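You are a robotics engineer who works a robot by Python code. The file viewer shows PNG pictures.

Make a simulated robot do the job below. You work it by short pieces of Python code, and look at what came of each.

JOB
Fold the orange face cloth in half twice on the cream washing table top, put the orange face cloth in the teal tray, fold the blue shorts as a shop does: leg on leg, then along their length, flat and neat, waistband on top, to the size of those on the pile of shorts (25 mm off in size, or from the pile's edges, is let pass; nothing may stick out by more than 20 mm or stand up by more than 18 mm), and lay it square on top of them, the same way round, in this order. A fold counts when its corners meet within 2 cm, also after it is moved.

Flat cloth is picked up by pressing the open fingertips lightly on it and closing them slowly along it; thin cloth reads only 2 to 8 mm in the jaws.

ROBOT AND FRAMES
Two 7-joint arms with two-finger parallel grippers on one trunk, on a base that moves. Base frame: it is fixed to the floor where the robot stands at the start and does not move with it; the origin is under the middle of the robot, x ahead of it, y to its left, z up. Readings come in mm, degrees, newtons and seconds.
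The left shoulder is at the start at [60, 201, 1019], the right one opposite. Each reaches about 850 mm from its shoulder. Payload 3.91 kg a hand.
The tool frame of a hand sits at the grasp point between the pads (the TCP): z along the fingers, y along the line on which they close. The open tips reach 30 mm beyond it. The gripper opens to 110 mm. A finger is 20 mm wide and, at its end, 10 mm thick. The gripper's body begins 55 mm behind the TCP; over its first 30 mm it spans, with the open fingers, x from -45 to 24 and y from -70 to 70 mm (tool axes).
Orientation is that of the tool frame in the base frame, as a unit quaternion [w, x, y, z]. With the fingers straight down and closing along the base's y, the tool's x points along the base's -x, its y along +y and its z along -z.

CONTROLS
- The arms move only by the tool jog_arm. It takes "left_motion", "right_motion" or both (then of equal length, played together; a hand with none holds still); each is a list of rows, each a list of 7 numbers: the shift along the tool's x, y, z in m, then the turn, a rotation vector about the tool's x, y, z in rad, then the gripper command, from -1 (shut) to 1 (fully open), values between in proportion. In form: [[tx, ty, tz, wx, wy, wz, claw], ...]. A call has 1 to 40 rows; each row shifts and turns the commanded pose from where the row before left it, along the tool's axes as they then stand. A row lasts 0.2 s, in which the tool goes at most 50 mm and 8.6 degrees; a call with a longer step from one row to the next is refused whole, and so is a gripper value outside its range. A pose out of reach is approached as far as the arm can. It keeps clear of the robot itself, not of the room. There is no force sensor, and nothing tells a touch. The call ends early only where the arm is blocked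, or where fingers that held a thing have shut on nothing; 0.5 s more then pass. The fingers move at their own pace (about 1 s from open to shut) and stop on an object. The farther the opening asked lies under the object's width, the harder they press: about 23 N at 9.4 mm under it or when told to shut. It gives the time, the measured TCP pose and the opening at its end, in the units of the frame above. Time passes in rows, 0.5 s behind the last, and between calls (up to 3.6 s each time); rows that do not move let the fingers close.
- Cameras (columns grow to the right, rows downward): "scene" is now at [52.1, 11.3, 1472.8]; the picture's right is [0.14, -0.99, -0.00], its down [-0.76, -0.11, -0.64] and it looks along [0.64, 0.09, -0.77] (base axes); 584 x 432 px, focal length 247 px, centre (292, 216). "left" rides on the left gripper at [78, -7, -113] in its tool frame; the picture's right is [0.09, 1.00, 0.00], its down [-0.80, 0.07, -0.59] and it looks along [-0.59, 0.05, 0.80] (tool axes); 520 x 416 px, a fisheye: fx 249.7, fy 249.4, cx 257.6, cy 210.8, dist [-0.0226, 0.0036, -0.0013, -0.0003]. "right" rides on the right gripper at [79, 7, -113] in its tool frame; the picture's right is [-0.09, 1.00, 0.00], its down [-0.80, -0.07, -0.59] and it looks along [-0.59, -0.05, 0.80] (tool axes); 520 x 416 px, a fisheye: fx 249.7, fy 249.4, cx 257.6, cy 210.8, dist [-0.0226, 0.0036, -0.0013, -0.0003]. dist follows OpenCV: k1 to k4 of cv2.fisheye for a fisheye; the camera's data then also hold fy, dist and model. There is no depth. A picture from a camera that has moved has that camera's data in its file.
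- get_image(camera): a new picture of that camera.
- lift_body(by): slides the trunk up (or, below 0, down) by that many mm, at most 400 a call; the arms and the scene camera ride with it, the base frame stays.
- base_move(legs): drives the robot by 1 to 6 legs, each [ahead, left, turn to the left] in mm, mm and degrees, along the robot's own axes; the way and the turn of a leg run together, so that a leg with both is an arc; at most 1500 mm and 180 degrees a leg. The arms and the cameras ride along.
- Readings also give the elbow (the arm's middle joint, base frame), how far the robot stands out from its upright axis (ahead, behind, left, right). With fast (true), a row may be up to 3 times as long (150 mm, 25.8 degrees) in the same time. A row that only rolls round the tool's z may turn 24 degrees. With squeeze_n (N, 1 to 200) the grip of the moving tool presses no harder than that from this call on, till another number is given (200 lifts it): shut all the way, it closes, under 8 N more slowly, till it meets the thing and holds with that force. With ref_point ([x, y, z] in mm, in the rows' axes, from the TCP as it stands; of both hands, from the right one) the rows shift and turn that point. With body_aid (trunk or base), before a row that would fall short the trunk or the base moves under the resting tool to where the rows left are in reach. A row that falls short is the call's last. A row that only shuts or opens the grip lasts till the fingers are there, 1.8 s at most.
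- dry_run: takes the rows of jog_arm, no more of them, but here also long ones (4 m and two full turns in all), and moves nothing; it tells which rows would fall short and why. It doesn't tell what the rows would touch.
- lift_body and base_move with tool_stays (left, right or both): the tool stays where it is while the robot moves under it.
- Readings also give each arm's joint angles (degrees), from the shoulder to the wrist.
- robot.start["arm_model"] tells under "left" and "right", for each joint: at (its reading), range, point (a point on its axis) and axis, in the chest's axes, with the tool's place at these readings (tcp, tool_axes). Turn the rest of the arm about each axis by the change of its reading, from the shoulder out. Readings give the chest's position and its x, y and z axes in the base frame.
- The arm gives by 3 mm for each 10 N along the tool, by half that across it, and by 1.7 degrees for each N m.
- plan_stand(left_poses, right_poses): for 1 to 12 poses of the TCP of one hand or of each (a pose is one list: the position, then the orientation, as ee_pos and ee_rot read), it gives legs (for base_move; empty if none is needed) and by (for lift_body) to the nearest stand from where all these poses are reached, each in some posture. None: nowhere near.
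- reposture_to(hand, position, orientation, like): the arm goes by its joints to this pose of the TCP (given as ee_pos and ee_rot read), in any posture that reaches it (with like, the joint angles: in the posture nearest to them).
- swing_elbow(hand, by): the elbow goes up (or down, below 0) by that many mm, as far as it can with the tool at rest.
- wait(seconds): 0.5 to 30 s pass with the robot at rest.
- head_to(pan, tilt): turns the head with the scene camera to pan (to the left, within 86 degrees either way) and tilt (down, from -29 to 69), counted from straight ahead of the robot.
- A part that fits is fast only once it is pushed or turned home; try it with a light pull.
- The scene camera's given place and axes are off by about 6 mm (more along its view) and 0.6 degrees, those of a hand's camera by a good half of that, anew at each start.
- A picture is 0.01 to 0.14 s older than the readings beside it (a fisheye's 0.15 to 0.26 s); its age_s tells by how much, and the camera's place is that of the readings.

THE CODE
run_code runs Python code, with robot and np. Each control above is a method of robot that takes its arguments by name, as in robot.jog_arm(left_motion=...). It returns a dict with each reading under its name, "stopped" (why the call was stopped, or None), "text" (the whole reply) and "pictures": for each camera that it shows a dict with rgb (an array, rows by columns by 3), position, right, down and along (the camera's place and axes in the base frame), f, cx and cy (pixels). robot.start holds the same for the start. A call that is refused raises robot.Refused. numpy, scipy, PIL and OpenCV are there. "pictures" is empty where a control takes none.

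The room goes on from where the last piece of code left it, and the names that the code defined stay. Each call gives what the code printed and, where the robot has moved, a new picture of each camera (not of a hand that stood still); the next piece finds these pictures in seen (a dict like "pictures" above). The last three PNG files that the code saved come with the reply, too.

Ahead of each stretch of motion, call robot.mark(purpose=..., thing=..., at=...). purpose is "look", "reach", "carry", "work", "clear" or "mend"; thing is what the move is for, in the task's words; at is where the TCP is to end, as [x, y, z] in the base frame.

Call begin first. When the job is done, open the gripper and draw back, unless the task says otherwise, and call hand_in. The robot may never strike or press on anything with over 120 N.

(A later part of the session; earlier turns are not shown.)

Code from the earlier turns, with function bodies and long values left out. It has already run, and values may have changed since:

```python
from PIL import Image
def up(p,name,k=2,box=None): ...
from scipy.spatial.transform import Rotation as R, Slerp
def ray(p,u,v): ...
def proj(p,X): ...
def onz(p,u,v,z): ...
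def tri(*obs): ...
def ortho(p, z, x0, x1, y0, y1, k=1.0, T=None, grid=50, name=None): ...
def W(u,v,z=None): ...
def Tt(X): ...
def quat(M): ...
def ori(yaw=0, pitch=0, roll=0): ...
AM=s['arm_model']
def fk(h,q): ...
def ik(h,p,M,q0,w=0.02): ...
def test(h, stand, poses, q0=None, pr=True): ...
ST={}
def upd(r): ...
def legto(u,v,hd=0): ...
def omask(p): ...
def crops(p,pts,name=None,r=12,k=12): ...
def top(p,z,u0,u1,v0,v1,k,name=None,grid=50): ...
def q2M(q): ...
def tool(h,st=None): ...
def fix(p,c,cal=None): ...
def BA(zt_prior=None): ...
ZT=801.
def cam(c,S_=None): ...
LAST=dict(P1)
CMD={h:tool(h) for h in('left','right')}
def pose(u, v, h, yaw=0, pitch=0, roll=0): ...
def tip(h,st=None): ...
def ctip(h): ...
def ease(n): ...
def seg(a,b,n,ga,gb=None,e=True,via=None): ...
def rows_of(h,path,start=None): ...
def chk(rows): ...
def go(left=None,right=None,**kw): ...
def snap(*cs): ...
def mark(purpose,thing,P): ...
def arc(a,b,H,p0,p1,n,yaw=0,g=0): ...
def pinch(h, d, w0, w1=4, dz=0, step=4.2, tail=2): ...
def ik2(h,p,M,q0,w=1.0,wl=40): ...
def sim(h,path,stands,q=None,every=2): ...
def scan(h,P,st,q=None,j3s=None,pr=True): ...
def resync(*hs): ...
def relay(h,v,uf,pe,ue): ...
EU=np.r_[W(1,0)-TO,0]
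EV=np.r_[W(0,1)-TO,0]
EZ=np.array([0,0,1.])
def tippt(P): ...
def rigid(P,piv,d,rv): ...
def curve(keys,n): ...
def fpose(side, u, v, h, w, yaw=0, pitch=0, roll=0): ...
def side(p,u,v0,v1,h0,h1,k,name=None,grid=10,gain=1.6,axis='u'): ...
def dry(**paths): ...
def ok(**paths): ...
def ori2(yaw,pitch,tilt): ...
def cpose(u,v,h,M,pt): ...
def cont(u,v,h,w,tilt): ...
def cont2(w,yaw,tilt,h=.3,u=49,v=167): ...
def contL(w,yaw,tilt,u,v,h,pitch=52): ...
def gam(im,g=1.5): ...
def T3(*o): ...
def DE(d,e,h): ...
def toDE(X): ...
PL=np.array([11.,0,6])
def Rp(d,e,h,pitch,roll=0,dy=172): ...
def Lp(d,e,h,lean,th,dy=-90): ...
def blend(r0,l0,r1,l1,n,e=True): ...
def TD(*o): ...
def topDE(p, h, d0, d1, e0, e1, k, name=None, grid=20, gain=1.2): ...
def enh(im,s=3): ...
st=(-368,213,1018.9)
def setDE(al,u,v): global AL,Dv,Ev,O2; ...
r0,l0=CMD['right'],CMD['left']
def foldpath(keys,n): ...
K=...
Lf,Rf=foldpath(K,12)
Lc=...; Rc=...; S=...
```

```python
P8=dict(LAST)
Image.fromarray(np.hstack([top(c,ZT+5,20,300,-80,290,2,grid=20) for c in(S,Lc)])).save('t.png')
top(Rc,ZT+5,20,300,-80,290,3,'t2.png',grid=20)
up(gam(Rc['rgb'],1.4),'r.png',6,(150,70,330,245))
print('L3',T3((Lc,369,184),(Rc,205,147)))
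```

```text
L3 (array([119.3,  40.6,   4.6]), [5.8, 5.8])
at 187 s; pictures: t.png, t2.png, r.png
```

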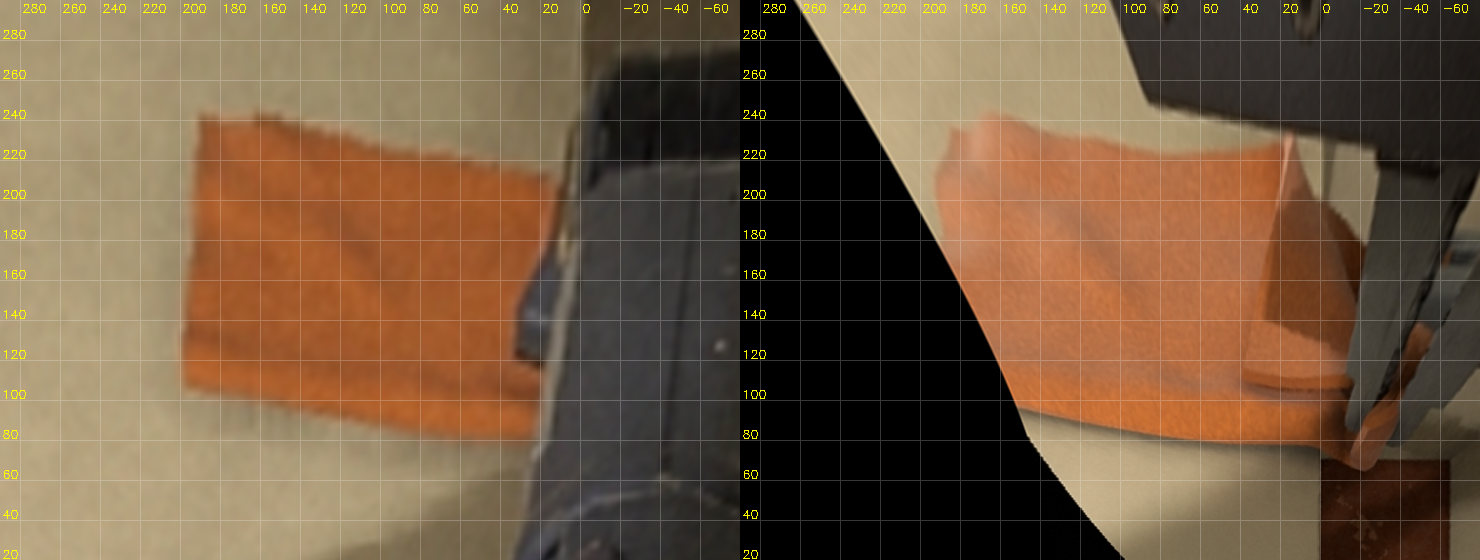

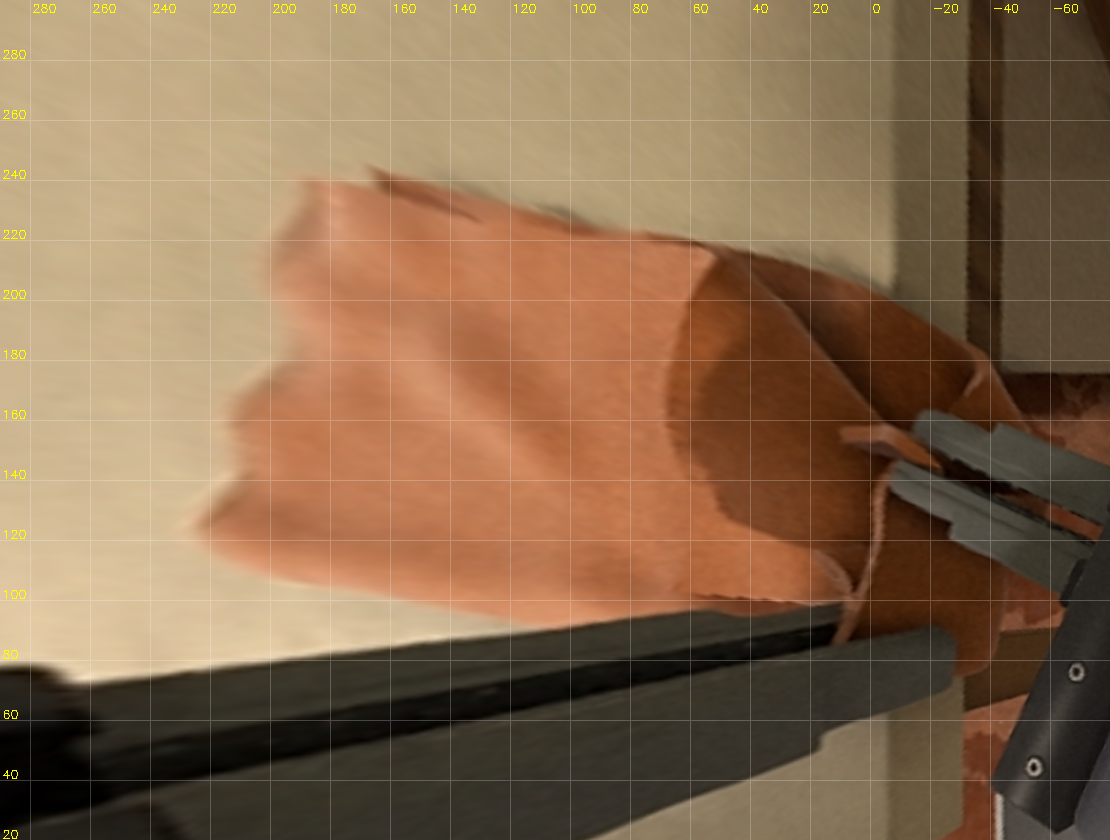

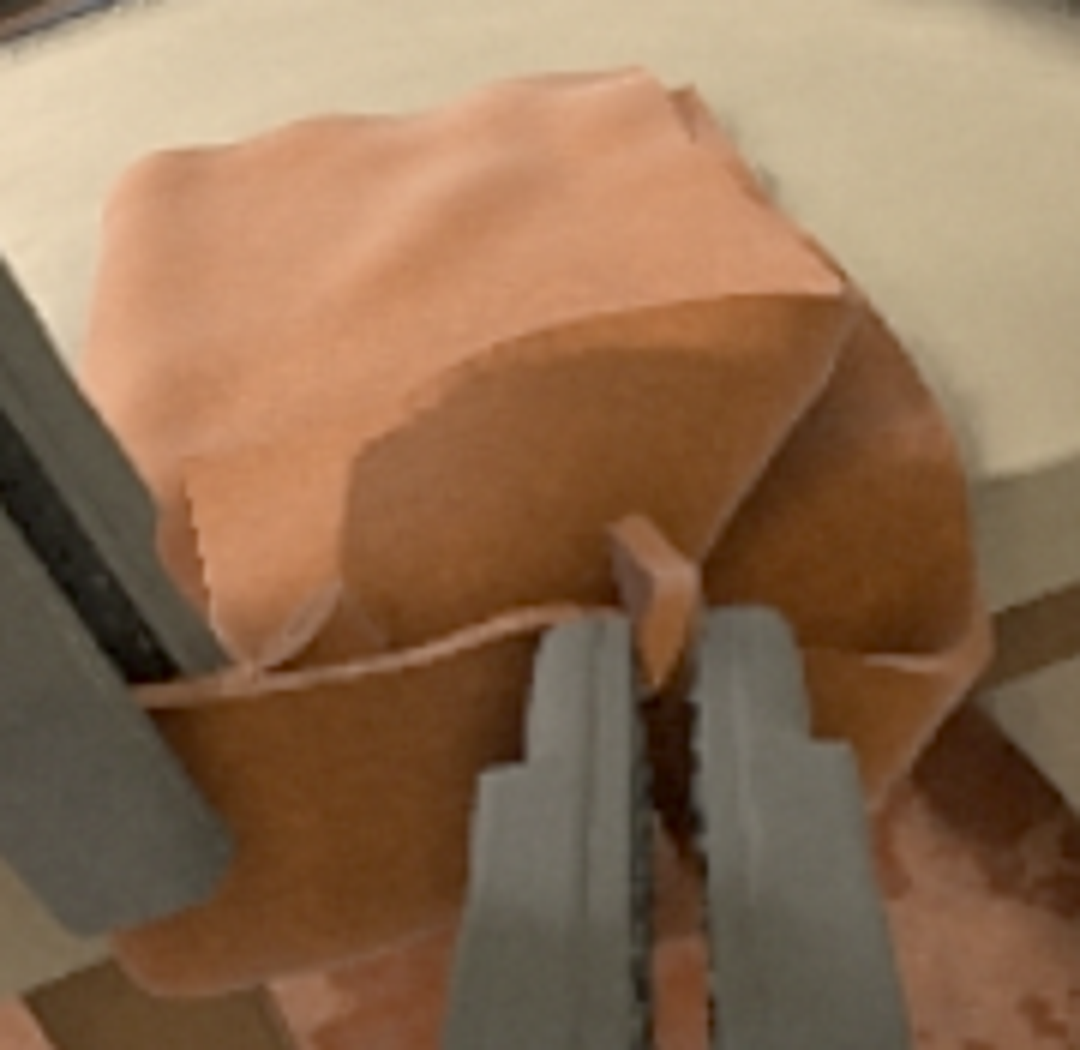

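```python
l0=CMD['left']
A=pose(80,-22,60,-38,16)
B=pose(174,150,40,-102,0);C=pose(174,150,3,-102,0)
Lf=[(*l0,18),(*l0,30)]+seg(l0,A,3,30,36)+seg(A,B,11,36,92,via=W(110,60,ZT+150))+seg(B,C,4,92)
if ok(left=Lf):
    mark('mend','orange face cloth',C)
    go(left=Lf)
    snap();S,Lc,Rc=cam('scene'),cam('left'),cam('right')
    up(gam(Rc['rgb'],1.4),'r.png',2)
    up(gam(Lc['rgb'],1.1),'l.png',2)
```

```text
every row is in reach
left t 196.2 tip [174.2 149.7   6. ] cmd [174. 150.   3.] rot err 0.2 w 91.8 q [ -54.   79.  -57.   65. -138.  -66.   84.] chest z 1018.0
at 196 s; pictures: scene, left, r.png, l.png
```

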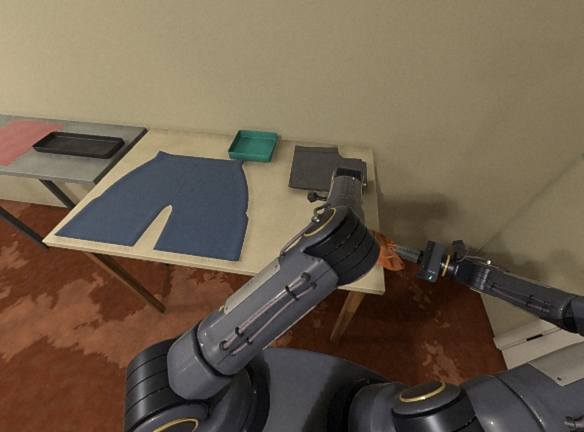

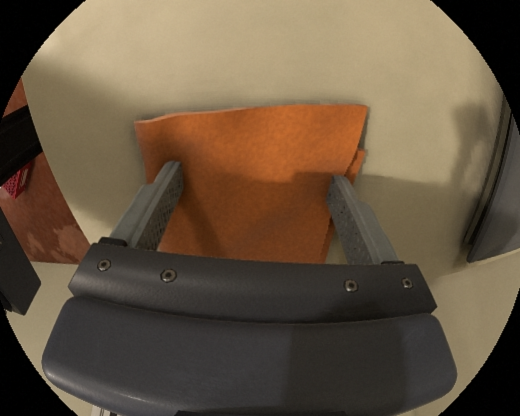

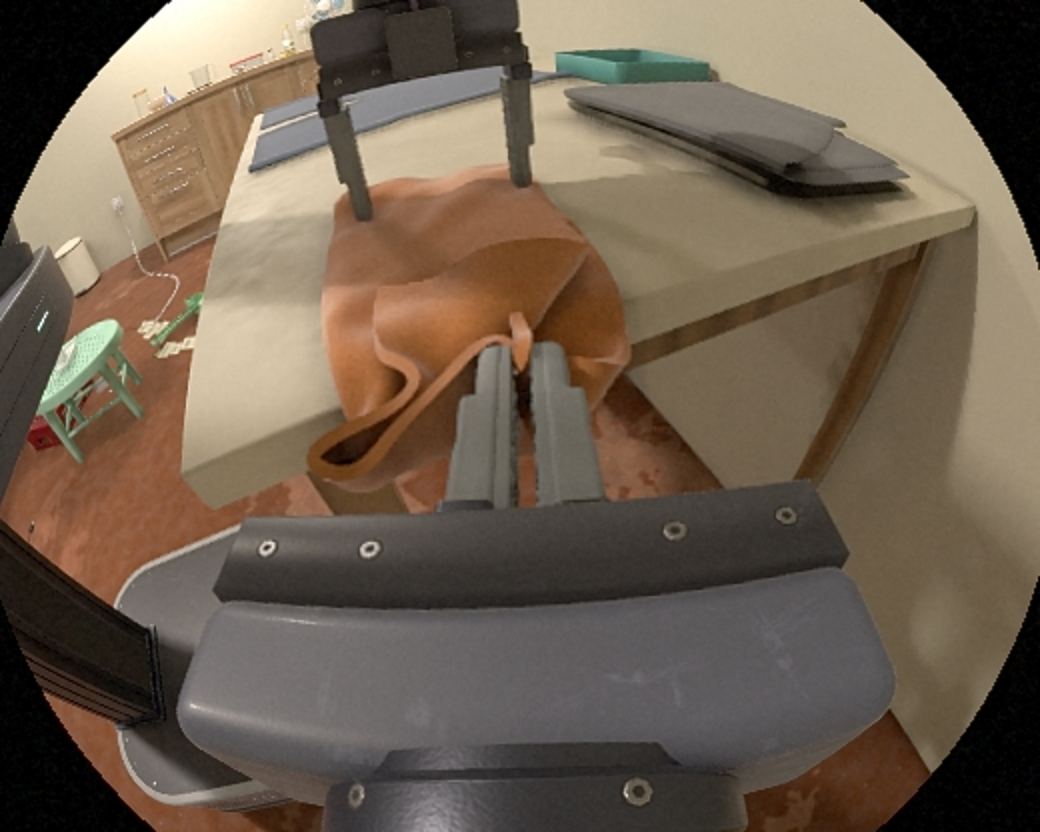

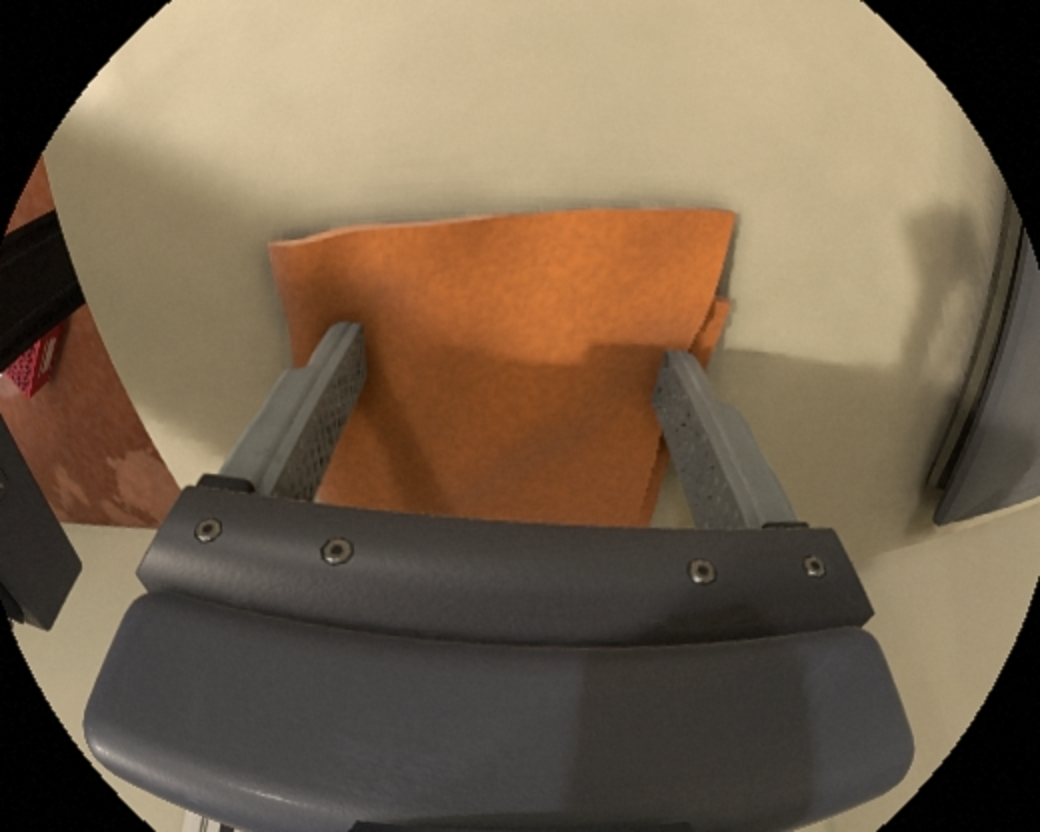

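```python
for nm,q,h in(('tube',(135.5,121.5),10),('L2',(367.5,105.5),4),('L1',(365,150),2)): print(nm,Tt(onz(Lc,*q,ZT+h)).round(1))
r0=CMD['right'];l0=CMD['left']
A=(r0[0]-35*r0[1][:,2]+8*EZ,r0[1]);B=pose(165,-45,105,205,-25)
Rf=[(*r0,18),(*r0,32)]+seg(r0,A,3,32,36,e=False)+seg(A,B,12,36,40,via=W(150,-115,ZT+110))
D_=pose(176,220,3.6,-91,0)
Lf=[(*l0,92)]*5+seg(l0,D_,12,92)
if ok(left=Lf,right=Rf):
    mark('mend','orange face cloth',D_)
    go(left=Lf,right=Rf)
    snap();S,Lc,Rc=cam('scene'),cam('left'),cam('right')
    up(gam(Rc['rgb'],1.3),'r.png',2)
    up(gam(Lc['rgb'],1.1),'l.png',2)
    up(gam(S['rgb'],1.3),'s.png',5,(270,170,450,300))
```

```text
tube [110.4 200.4 811. ]
L2 [241.8 192.6 805. ]
L1 [242.7 163.3 803. ]
every row is in reach
left t 200.7 tip [175.8 218.1   5.6] cmd [176.  220.    3.6] rot err 0.4 w 91.8 q [ -51.   76.  -60.   74. -136.  -63.   85.] chest z 1017.8
right t 200.7 tip [164.8 -44.9 104.5] cmd [165. -45. 105.] rot err 0.2 w 39.0 q [ -16.   25.  -32.  103. -164.  -32.  -51.] chest z 1017.8
at 201 s; pictures: scene, right, left, r.png, l.png, s.png
```

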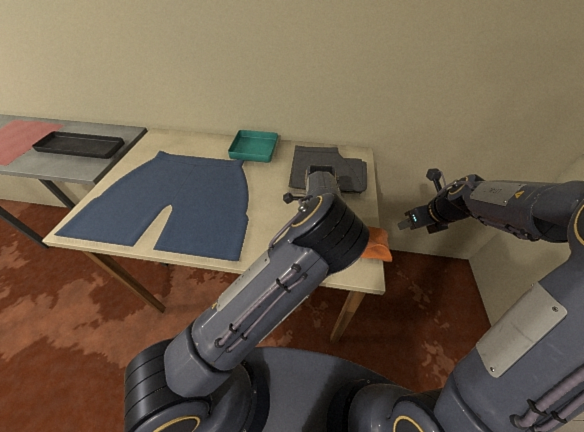

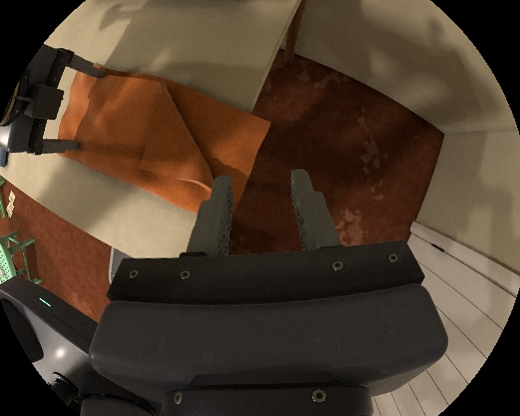

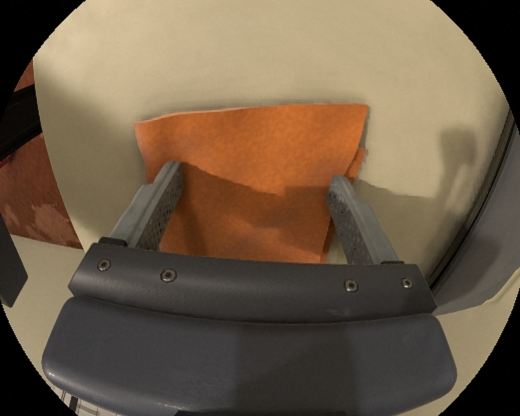

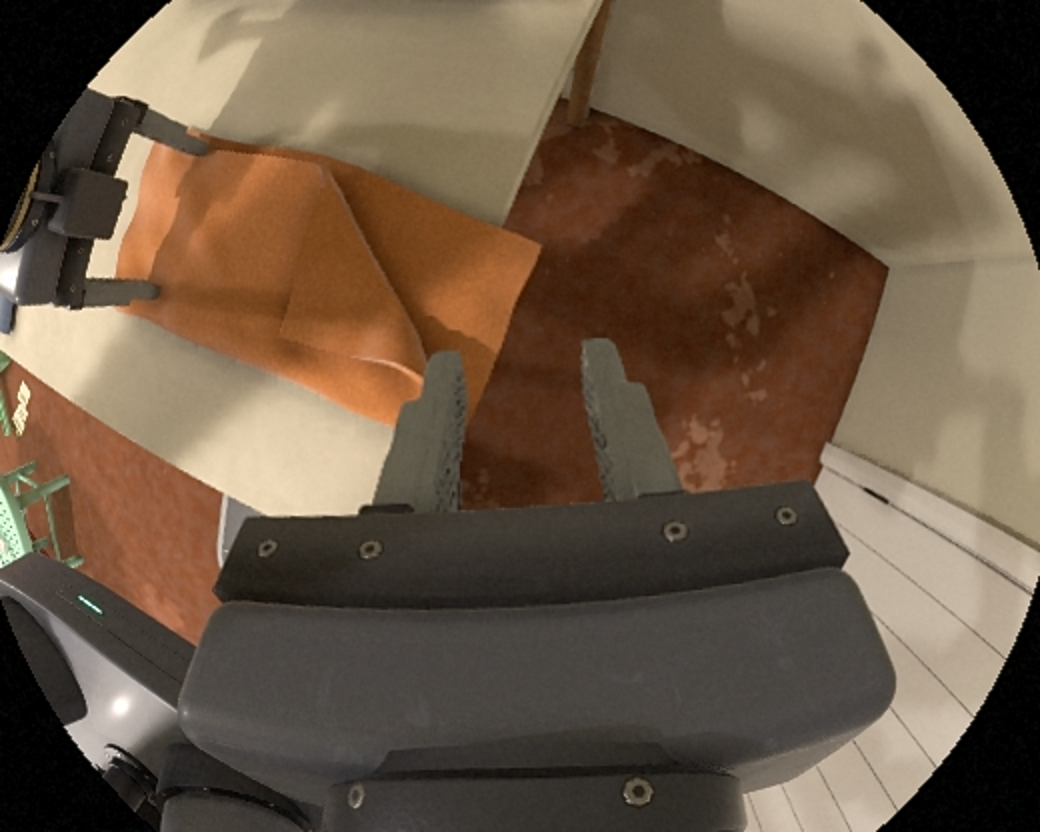

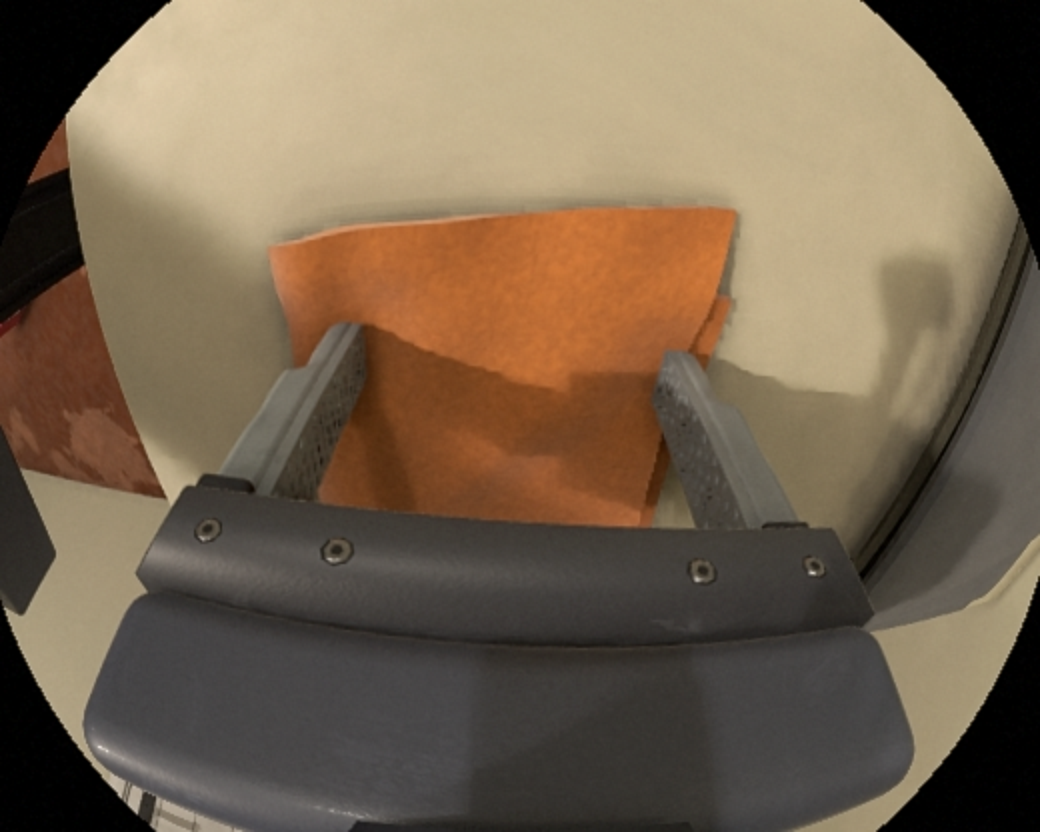

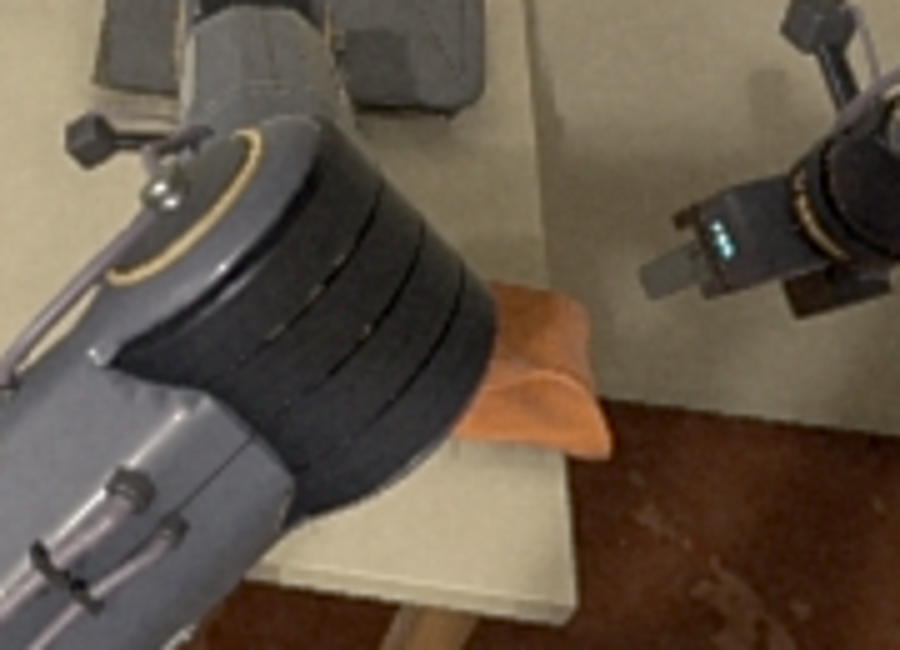

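```python
P9=dict(LAST)
top(dict(Rc,rgb=gam(Rc['rgb'],1.4)),ZT+8,70,260,-60,280,4,'t.png',grid=20)
print('L4',T3((Rc,271,123),(S,270+582/5,170+310/5)), 'L3',Tt(onz(Rc,139.5,166.5,ZT+9)))
for nm,q,h in(('tube',(135,123),10),('L2',(368,105),4),('L1',(365.5,149.5),2)): print(nm,Tt(onz(Lc,*q,ZT+h)).round(1))
print(AM['right']['range'],AM['left']['range'])
def hp(u,v,h,M,pt=(0,0,30)): return cpose(u,v,h,M,pt)
for y0,q0 in((180,ST['right_joint angles']),(0,[10,40,10,90,0,50,-50])):
    sg=1 if y0==0 else -1
    Ps=[pose(150,67,7,y0+20),pose(190,20,90,y0+60),pose(215,0,20,y0+90),hp(165,0,0,ori2(y0,0,sg*55)),hp(165,60,110,ori2(y0,0,sg*15)),hp(165,160,90,ori2(y0,0,-sg*25)),hp(165,225,15,ori2(y0,0,-sg*45))]
    print(y0);sim('right',Ps,[st]*9,q=q0,every=1)
```

```text
L4 (array([225.1, -29.4, -13.4]), [1.1, 1.1]) L3 [128.4  97.4 810. ]
tube [103.2 255.1 811. ]
L2 [234.  273.5 805. ]
L1 [240.5 245.1 803. ]
[[-129.0, 129.0], [-84.0, 118.0], [-147.0, 147.0], [2.0, 152.0], [-164.0, 164.0], [-115.0, 115.0], [-172.0, 172.0]] [[-129.0, 129.0], [-84.0, 118.0], [-147.0, 147.0], [2.0, 152.0], [-164.0, 164.0], [-115.0, 115.0], [-172.0, 172.0]]
180
right 0 e 0.0 [ -43.   65.  -60.   89. -140.  -54.  -41.] el [282. -55. 207.]
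right 1 e 0.0 [ -41.   65.  -74.   76. -136.  -72.  -86.] el [291. -61. 202.]
right 2 e 0.0 [ -33.   74.  -73.   72. -129.  -69. -120.] el [331. -69. 151.]
right 3 e 0.0 [  -0.   67.  -49.   73. -109.  -92.  -58.] el [ 368. -245.  128.]
right 4 e 0.0 [ -43.   64.  -79.   82. -122.  -81.  -35.] el [279. -58. 212.]
right 5 e 0.0 [ -61.   92.  -93.   67. -132.  -87.   -5.] el [223.  80.  89.]
right 6 e 0.1 [ -56.  107.  -89.   41. -142.  -97.   18.] el [238.  85.   3.]
0
right 0 e 0.0 [-18.  48. -16.  89. -11.  47.  -5.] el [ 299. -206.  238.]
right 1 e 0.0 [ -9.  43.  -7.  76. -17.  64. -48.] el [ 285. -252.  246.]
right 2 e 0.0 [ -1.  52.  -1.  72. -23.  59. -77.] el [ 323. -271.  199.]
right 3 e 0.0 [ 29.  56.   7.  73.  27.  69. -38.] el [ 305. -394.  129.]
right 4 e 0.0 [-9. 37. -8. 82.  0. 61.  2.] el [ 261. -264.  264.]
right 5 e 0.0 [-41.  61. -24.  67. -20.  77.  34.] el [281. -76. 222.]
right 6 e 0.0 [-46.  89. -29.  41. -21.  94.  40.] el [294.  23.  91.]
at 201 s; pictures: t.png
```

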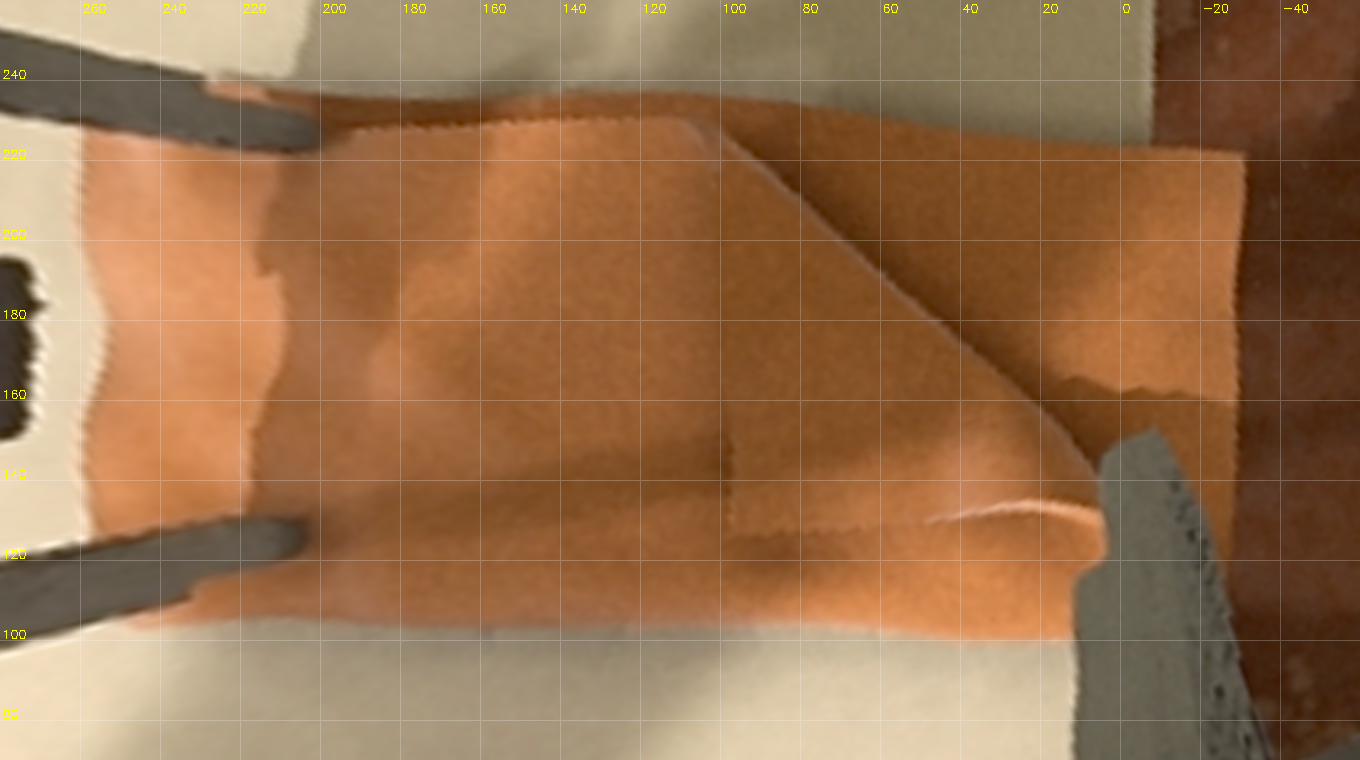

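```python
def M2q(M): x,y,z,w=R.from_matrix(M).as_quat(); return [float(w),float(x),float(y),float(z)]
A=pose(155,10,120,0,0)
G0=pose(150,86.5,6.3,2,0)
mark('mend','orange face cloth',G0)
r=upd(robot.reposture_to(hand='right',position=[float(x) for x in A[0]],orientation=M2q(A[1]),like=[-8,40,-8,88,-8,52,-15]))
print(r['stopped'],ST['right_joint angles'],tip('right'))
CMD['right']=A
B=pose(150,86.5,32,2,0)
Rf=seg(A,B,7,40,35,via=W(150,75,ZT+130))
l0=CMD['left'];piv=W(125,219,ZT+3.6)
l1=rigid(l0,piv,(0,0,0.8),-12*EV)
Lf=seg(l0,l1,7,92)
if ok(left=Lf,right=Rf):
    go(left=Lf,right=Rf)
    snap();S,Lc,Rc=cam('scene'),cam('left'),cam('right')
    up(gam(Rc['rgb'],1.3),'r.png',2)
    top(dict(Rc,rgb=gam(Rc['rgb'],1.3)),ZT+8,80,250,-50,200,4,'t.png',grid=20)
```

```text
None [-21.8, 36.0, -24.3, 84.6, -6.8, 62.8, 5.2] [155.1  10.4 119.7]
every row is in reach
left t 207.1 tip [174.6 219.8  16.7] cmd [174.9 220.   15. ] rot err 0.3 w 91.8 q [ -59.   73.  -61.   86. -132.  -48.   81.] chest z 1017.8
right t 207.1 tip [149.5  87.   31.2] cmd [150.   86.5  32. ] rot err 0.3 w 36.0 q [-25.  47. -21.  89.  -6.  50.  12.] chest z 1017.8
at 207 s; pictures: scene, right, left, r.png, t.png
```

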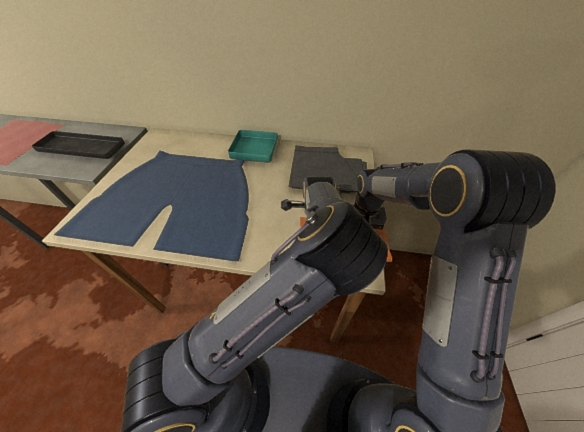

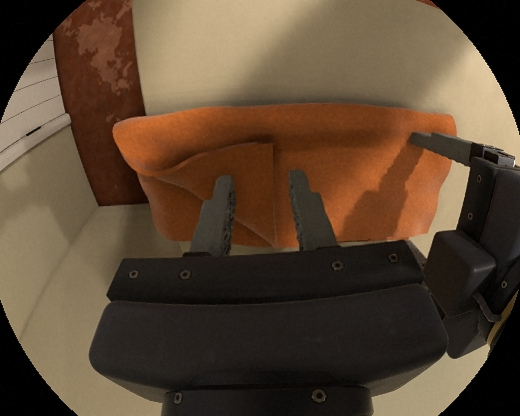

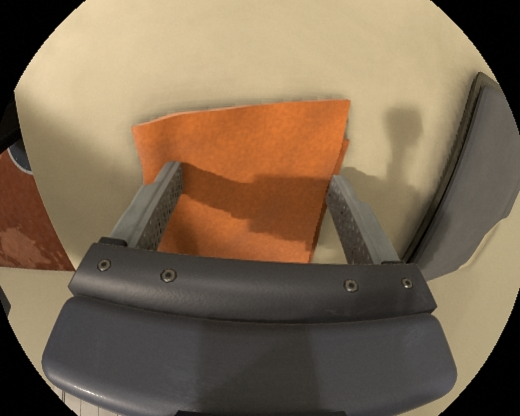

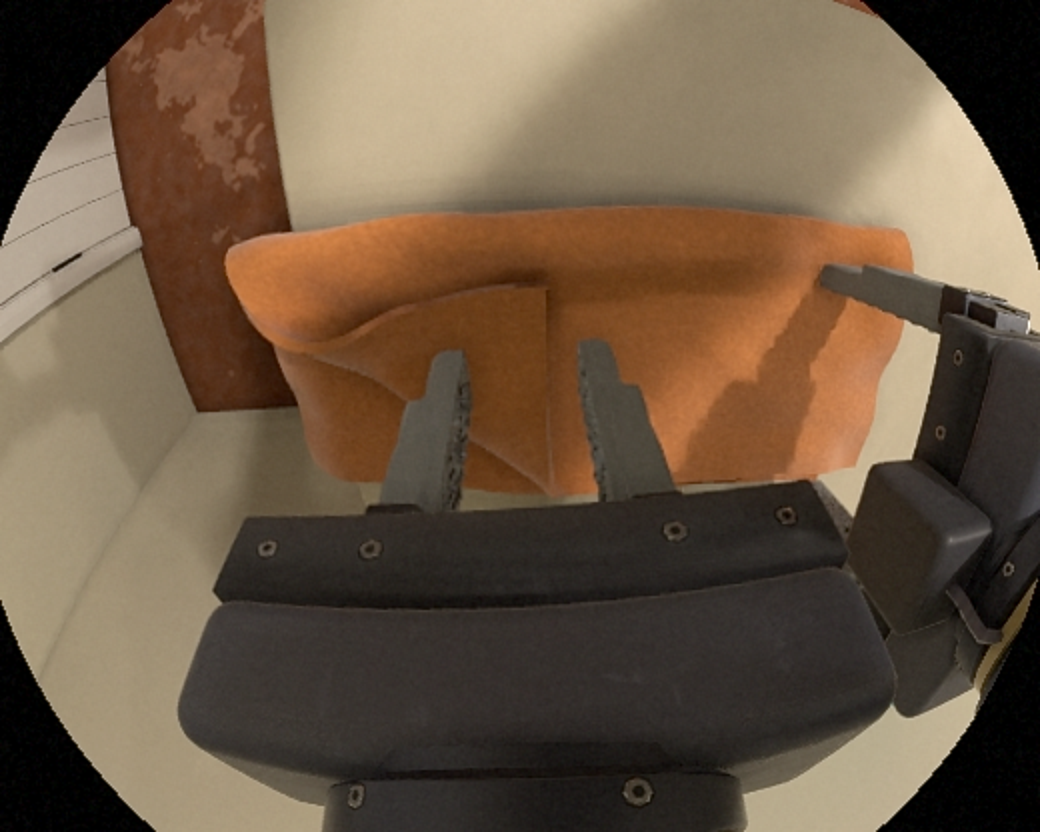

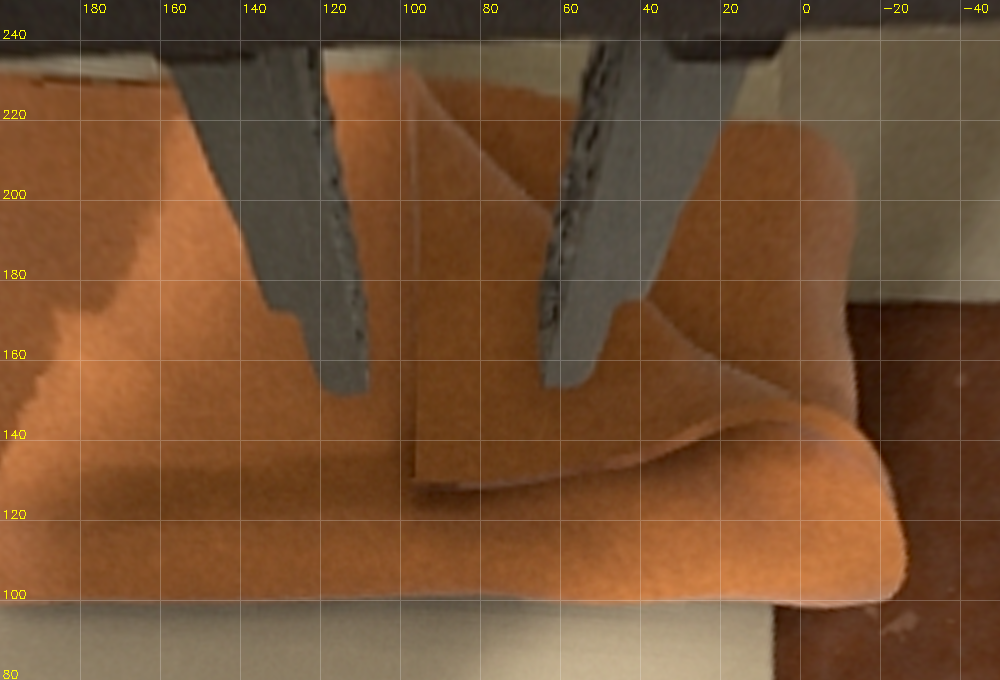

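```python
G0=pose(150,85,5.6,1,-0,-3.5)
go(right=seg(CMD['right'],G0,4,35,35)+[(*G0,35)])
go(right=pinch('right',(0,-15),35,4,step=4.4,tail=1))
G1=pose(156,62,42,12,0,0)
go(right=seg(CMD['right'],G1,5,0))
snap();S,Lc,Rc=cam('scene'),cam('left'),cam('right')
up(gam(Rc['rgb'],1.3),'r.png',3,(80,70,480,270))
```

```text
right t 208.7 tip [149.9  85.4   7.7] cmd [150.   85.    5.6] rot err 0.1 w 32.2 q [-27.  51. -23.  89.  -7.  47.  15.] chest z 1017.8
right t 211.3 tip [150.   74.2   8.1] cmd [150.   70.    5.6] rot err 0.6 w 7.5 q [-25.  50. -23.  90.  -7.  47.  14.] chest z 1017.7
right t 212.7 tip [155.7  64.4  40.5] cmd [156.  62.  42.] rot err 0.4 w 7.2 q [-21.  45. -19.  88.  -8.  52.   1.] chest z 1017.7
at 213 s; pictures: scene, right, r.png
```

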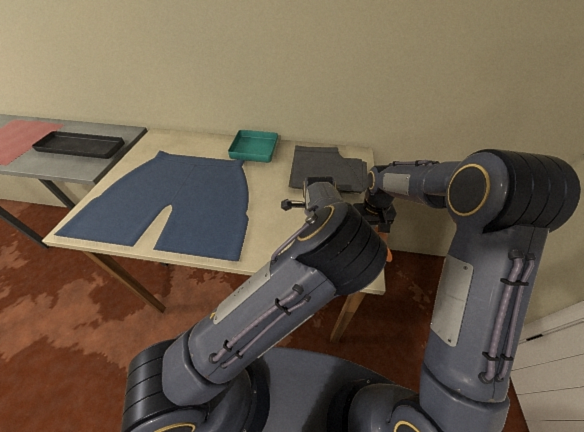

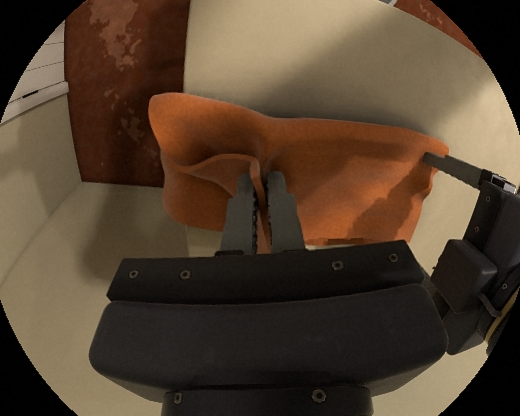

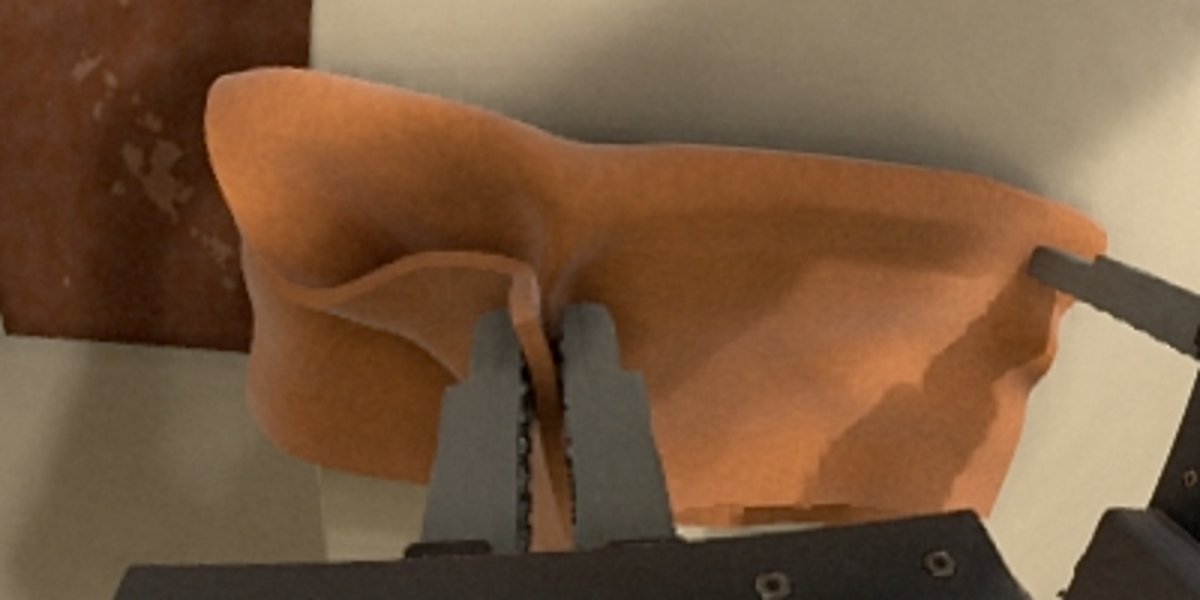

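```python
G2=pose(152,69,17,4,0,0)
go(right=seg(CMD['right'],G2,4,0)+[(*G2,17),(*G2,17)])
snap();S,Lc,Rc=cam('scene'),cam('left'),cam('right')
up(gam(Rc['rgb'],1.3),'r.png',4,(110,70,410,270))
```

```text
right t 214.2 tip [151.6  68.5  17.2] cmd [152.  69.  17.] rot err 0.3 w 16.8 q [-22.  48. -20.  89.  -6.  48.   8.] chest z 1017.7
at 214 s; pictures: scene, right, r.png
```

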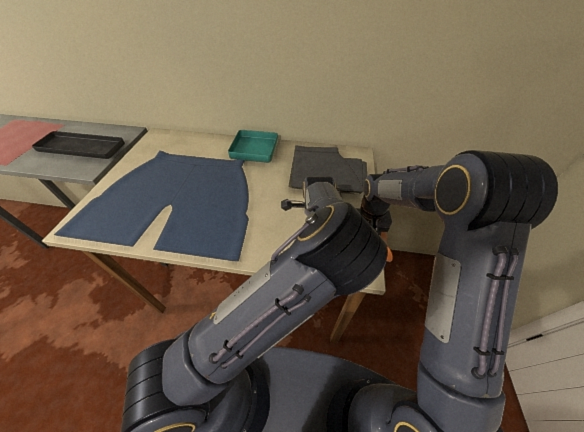

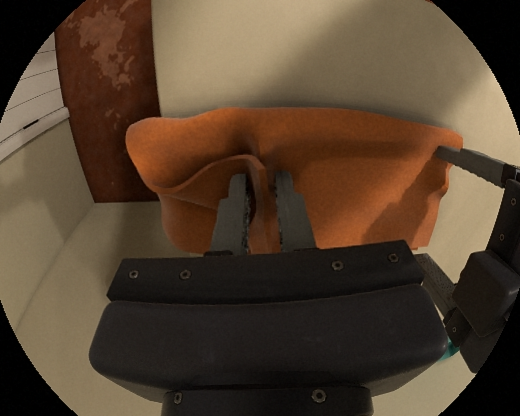

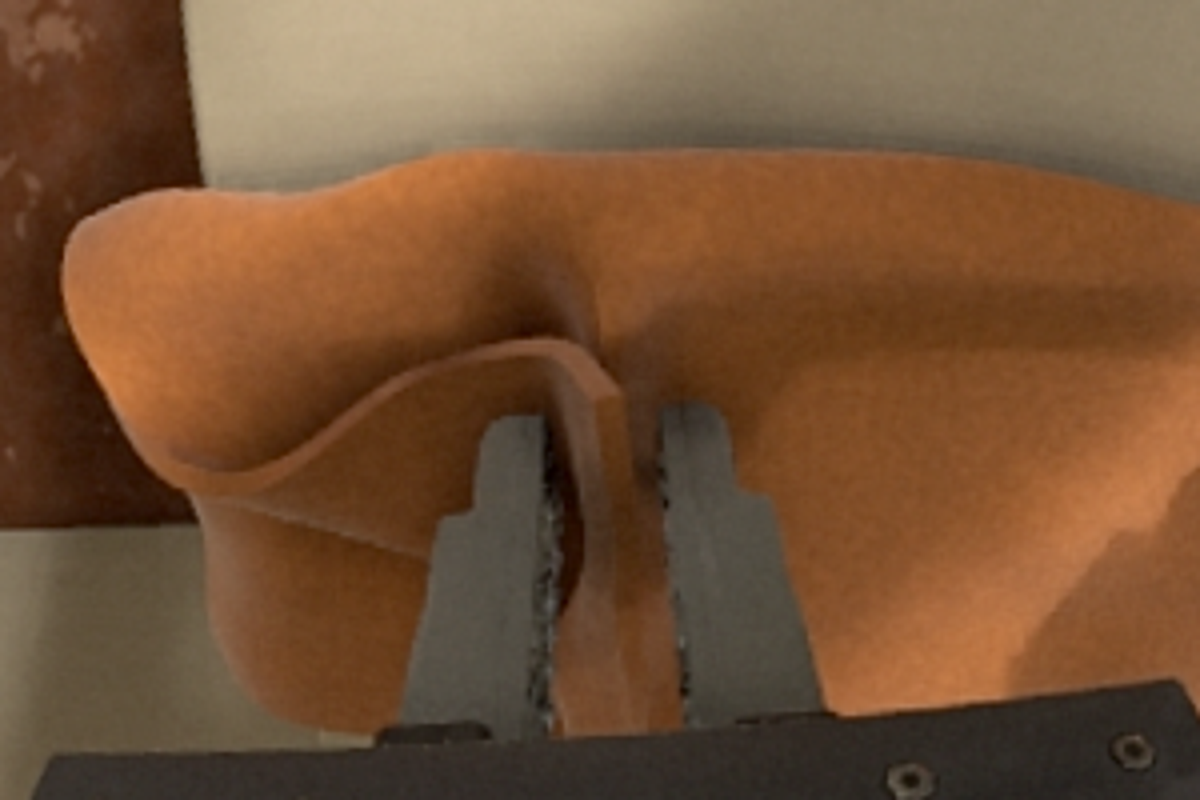

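```python
def onu(p,a,b,u):
    o,d=ray(p,a,b);ot=Tt(o);dt=np.array([d@EU,d@EV,d[2]]);return (ot+dt*(u-ot[0])/dt[0]-[0,0,ZT]).round(1)
for nm,q in(('corner',(110+610/4,70+395/4)),('edge top',(110+545/4,70+345/4)),('ridge',(110+597/4,70+320/4))):
    print(nm,[onu(Rc,*q,u) for u in(125,130,135)])
up(gam(Rc['rgb'],1.5),'r.png',9,(210,125,310,260))
up(gam(Lc['rgb'],1.2),'l.png',2)
```

```text
corner [array([125. ,  68.7,  47.2]), array([130. ,  68.9,  37.1]), array([135. ,  69. ,  27.1])]
edge top [array([125. ,  59.8,  30.7]), array([130. ,  59.2,  19.1]), array([135. ,  58.5,   7.6])]
ridge [array([125. ,  67.3,  21.6]), array([130. ,  67.3,   9.2]), array([135. ,  67.3,  -3.1])]
at 214 s; pictures: r.png, l.png
```

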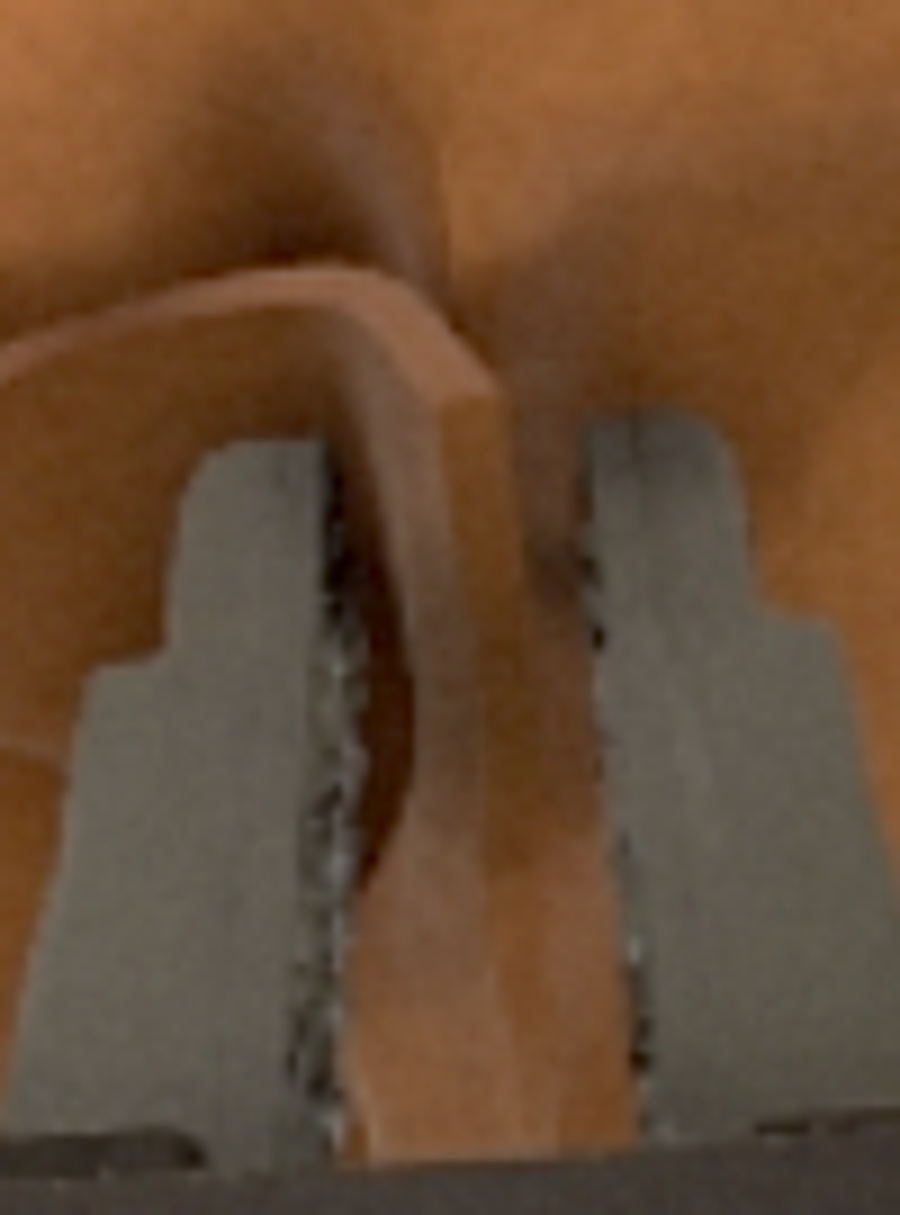

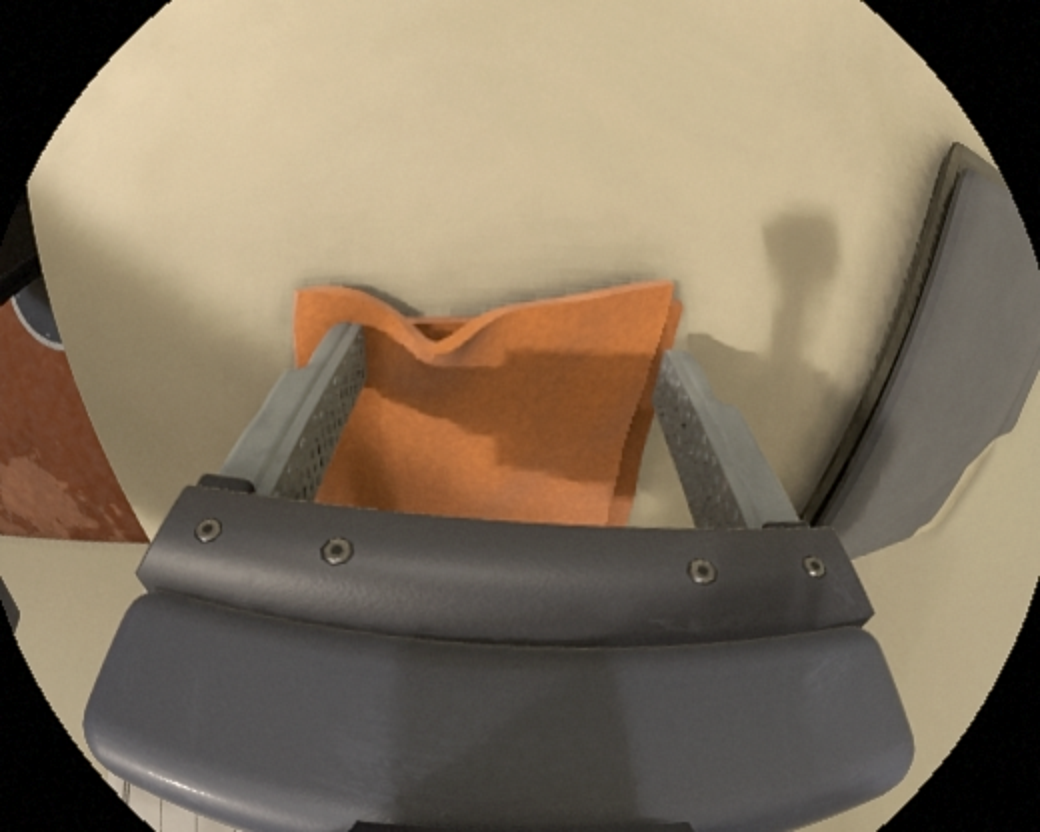

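```python
G3=pose(150,70,22,4,0,0)
G4=pose(160,56,50,16,0,0)
go(right=[(*G3,17),(*G3,0),(*G3,0)]+seg(G3,G4,5,0))
snap();S,Lc,Rc=cam('scene'),cam('left'),cam('right')
up(gam(Rc['rgb'],1.3),'r.png',3,(80,70,480,270))
```

```text
right t 221.0 tip [159.9  56.9  50. ] cmd [160.  56.  50.] rot err 0.4 w 6.5 q [-20.  44. -18.  87.  -9.  53.  -4.] chest z 1017.7
at 221 s; pictures: scene, right, r.png
```

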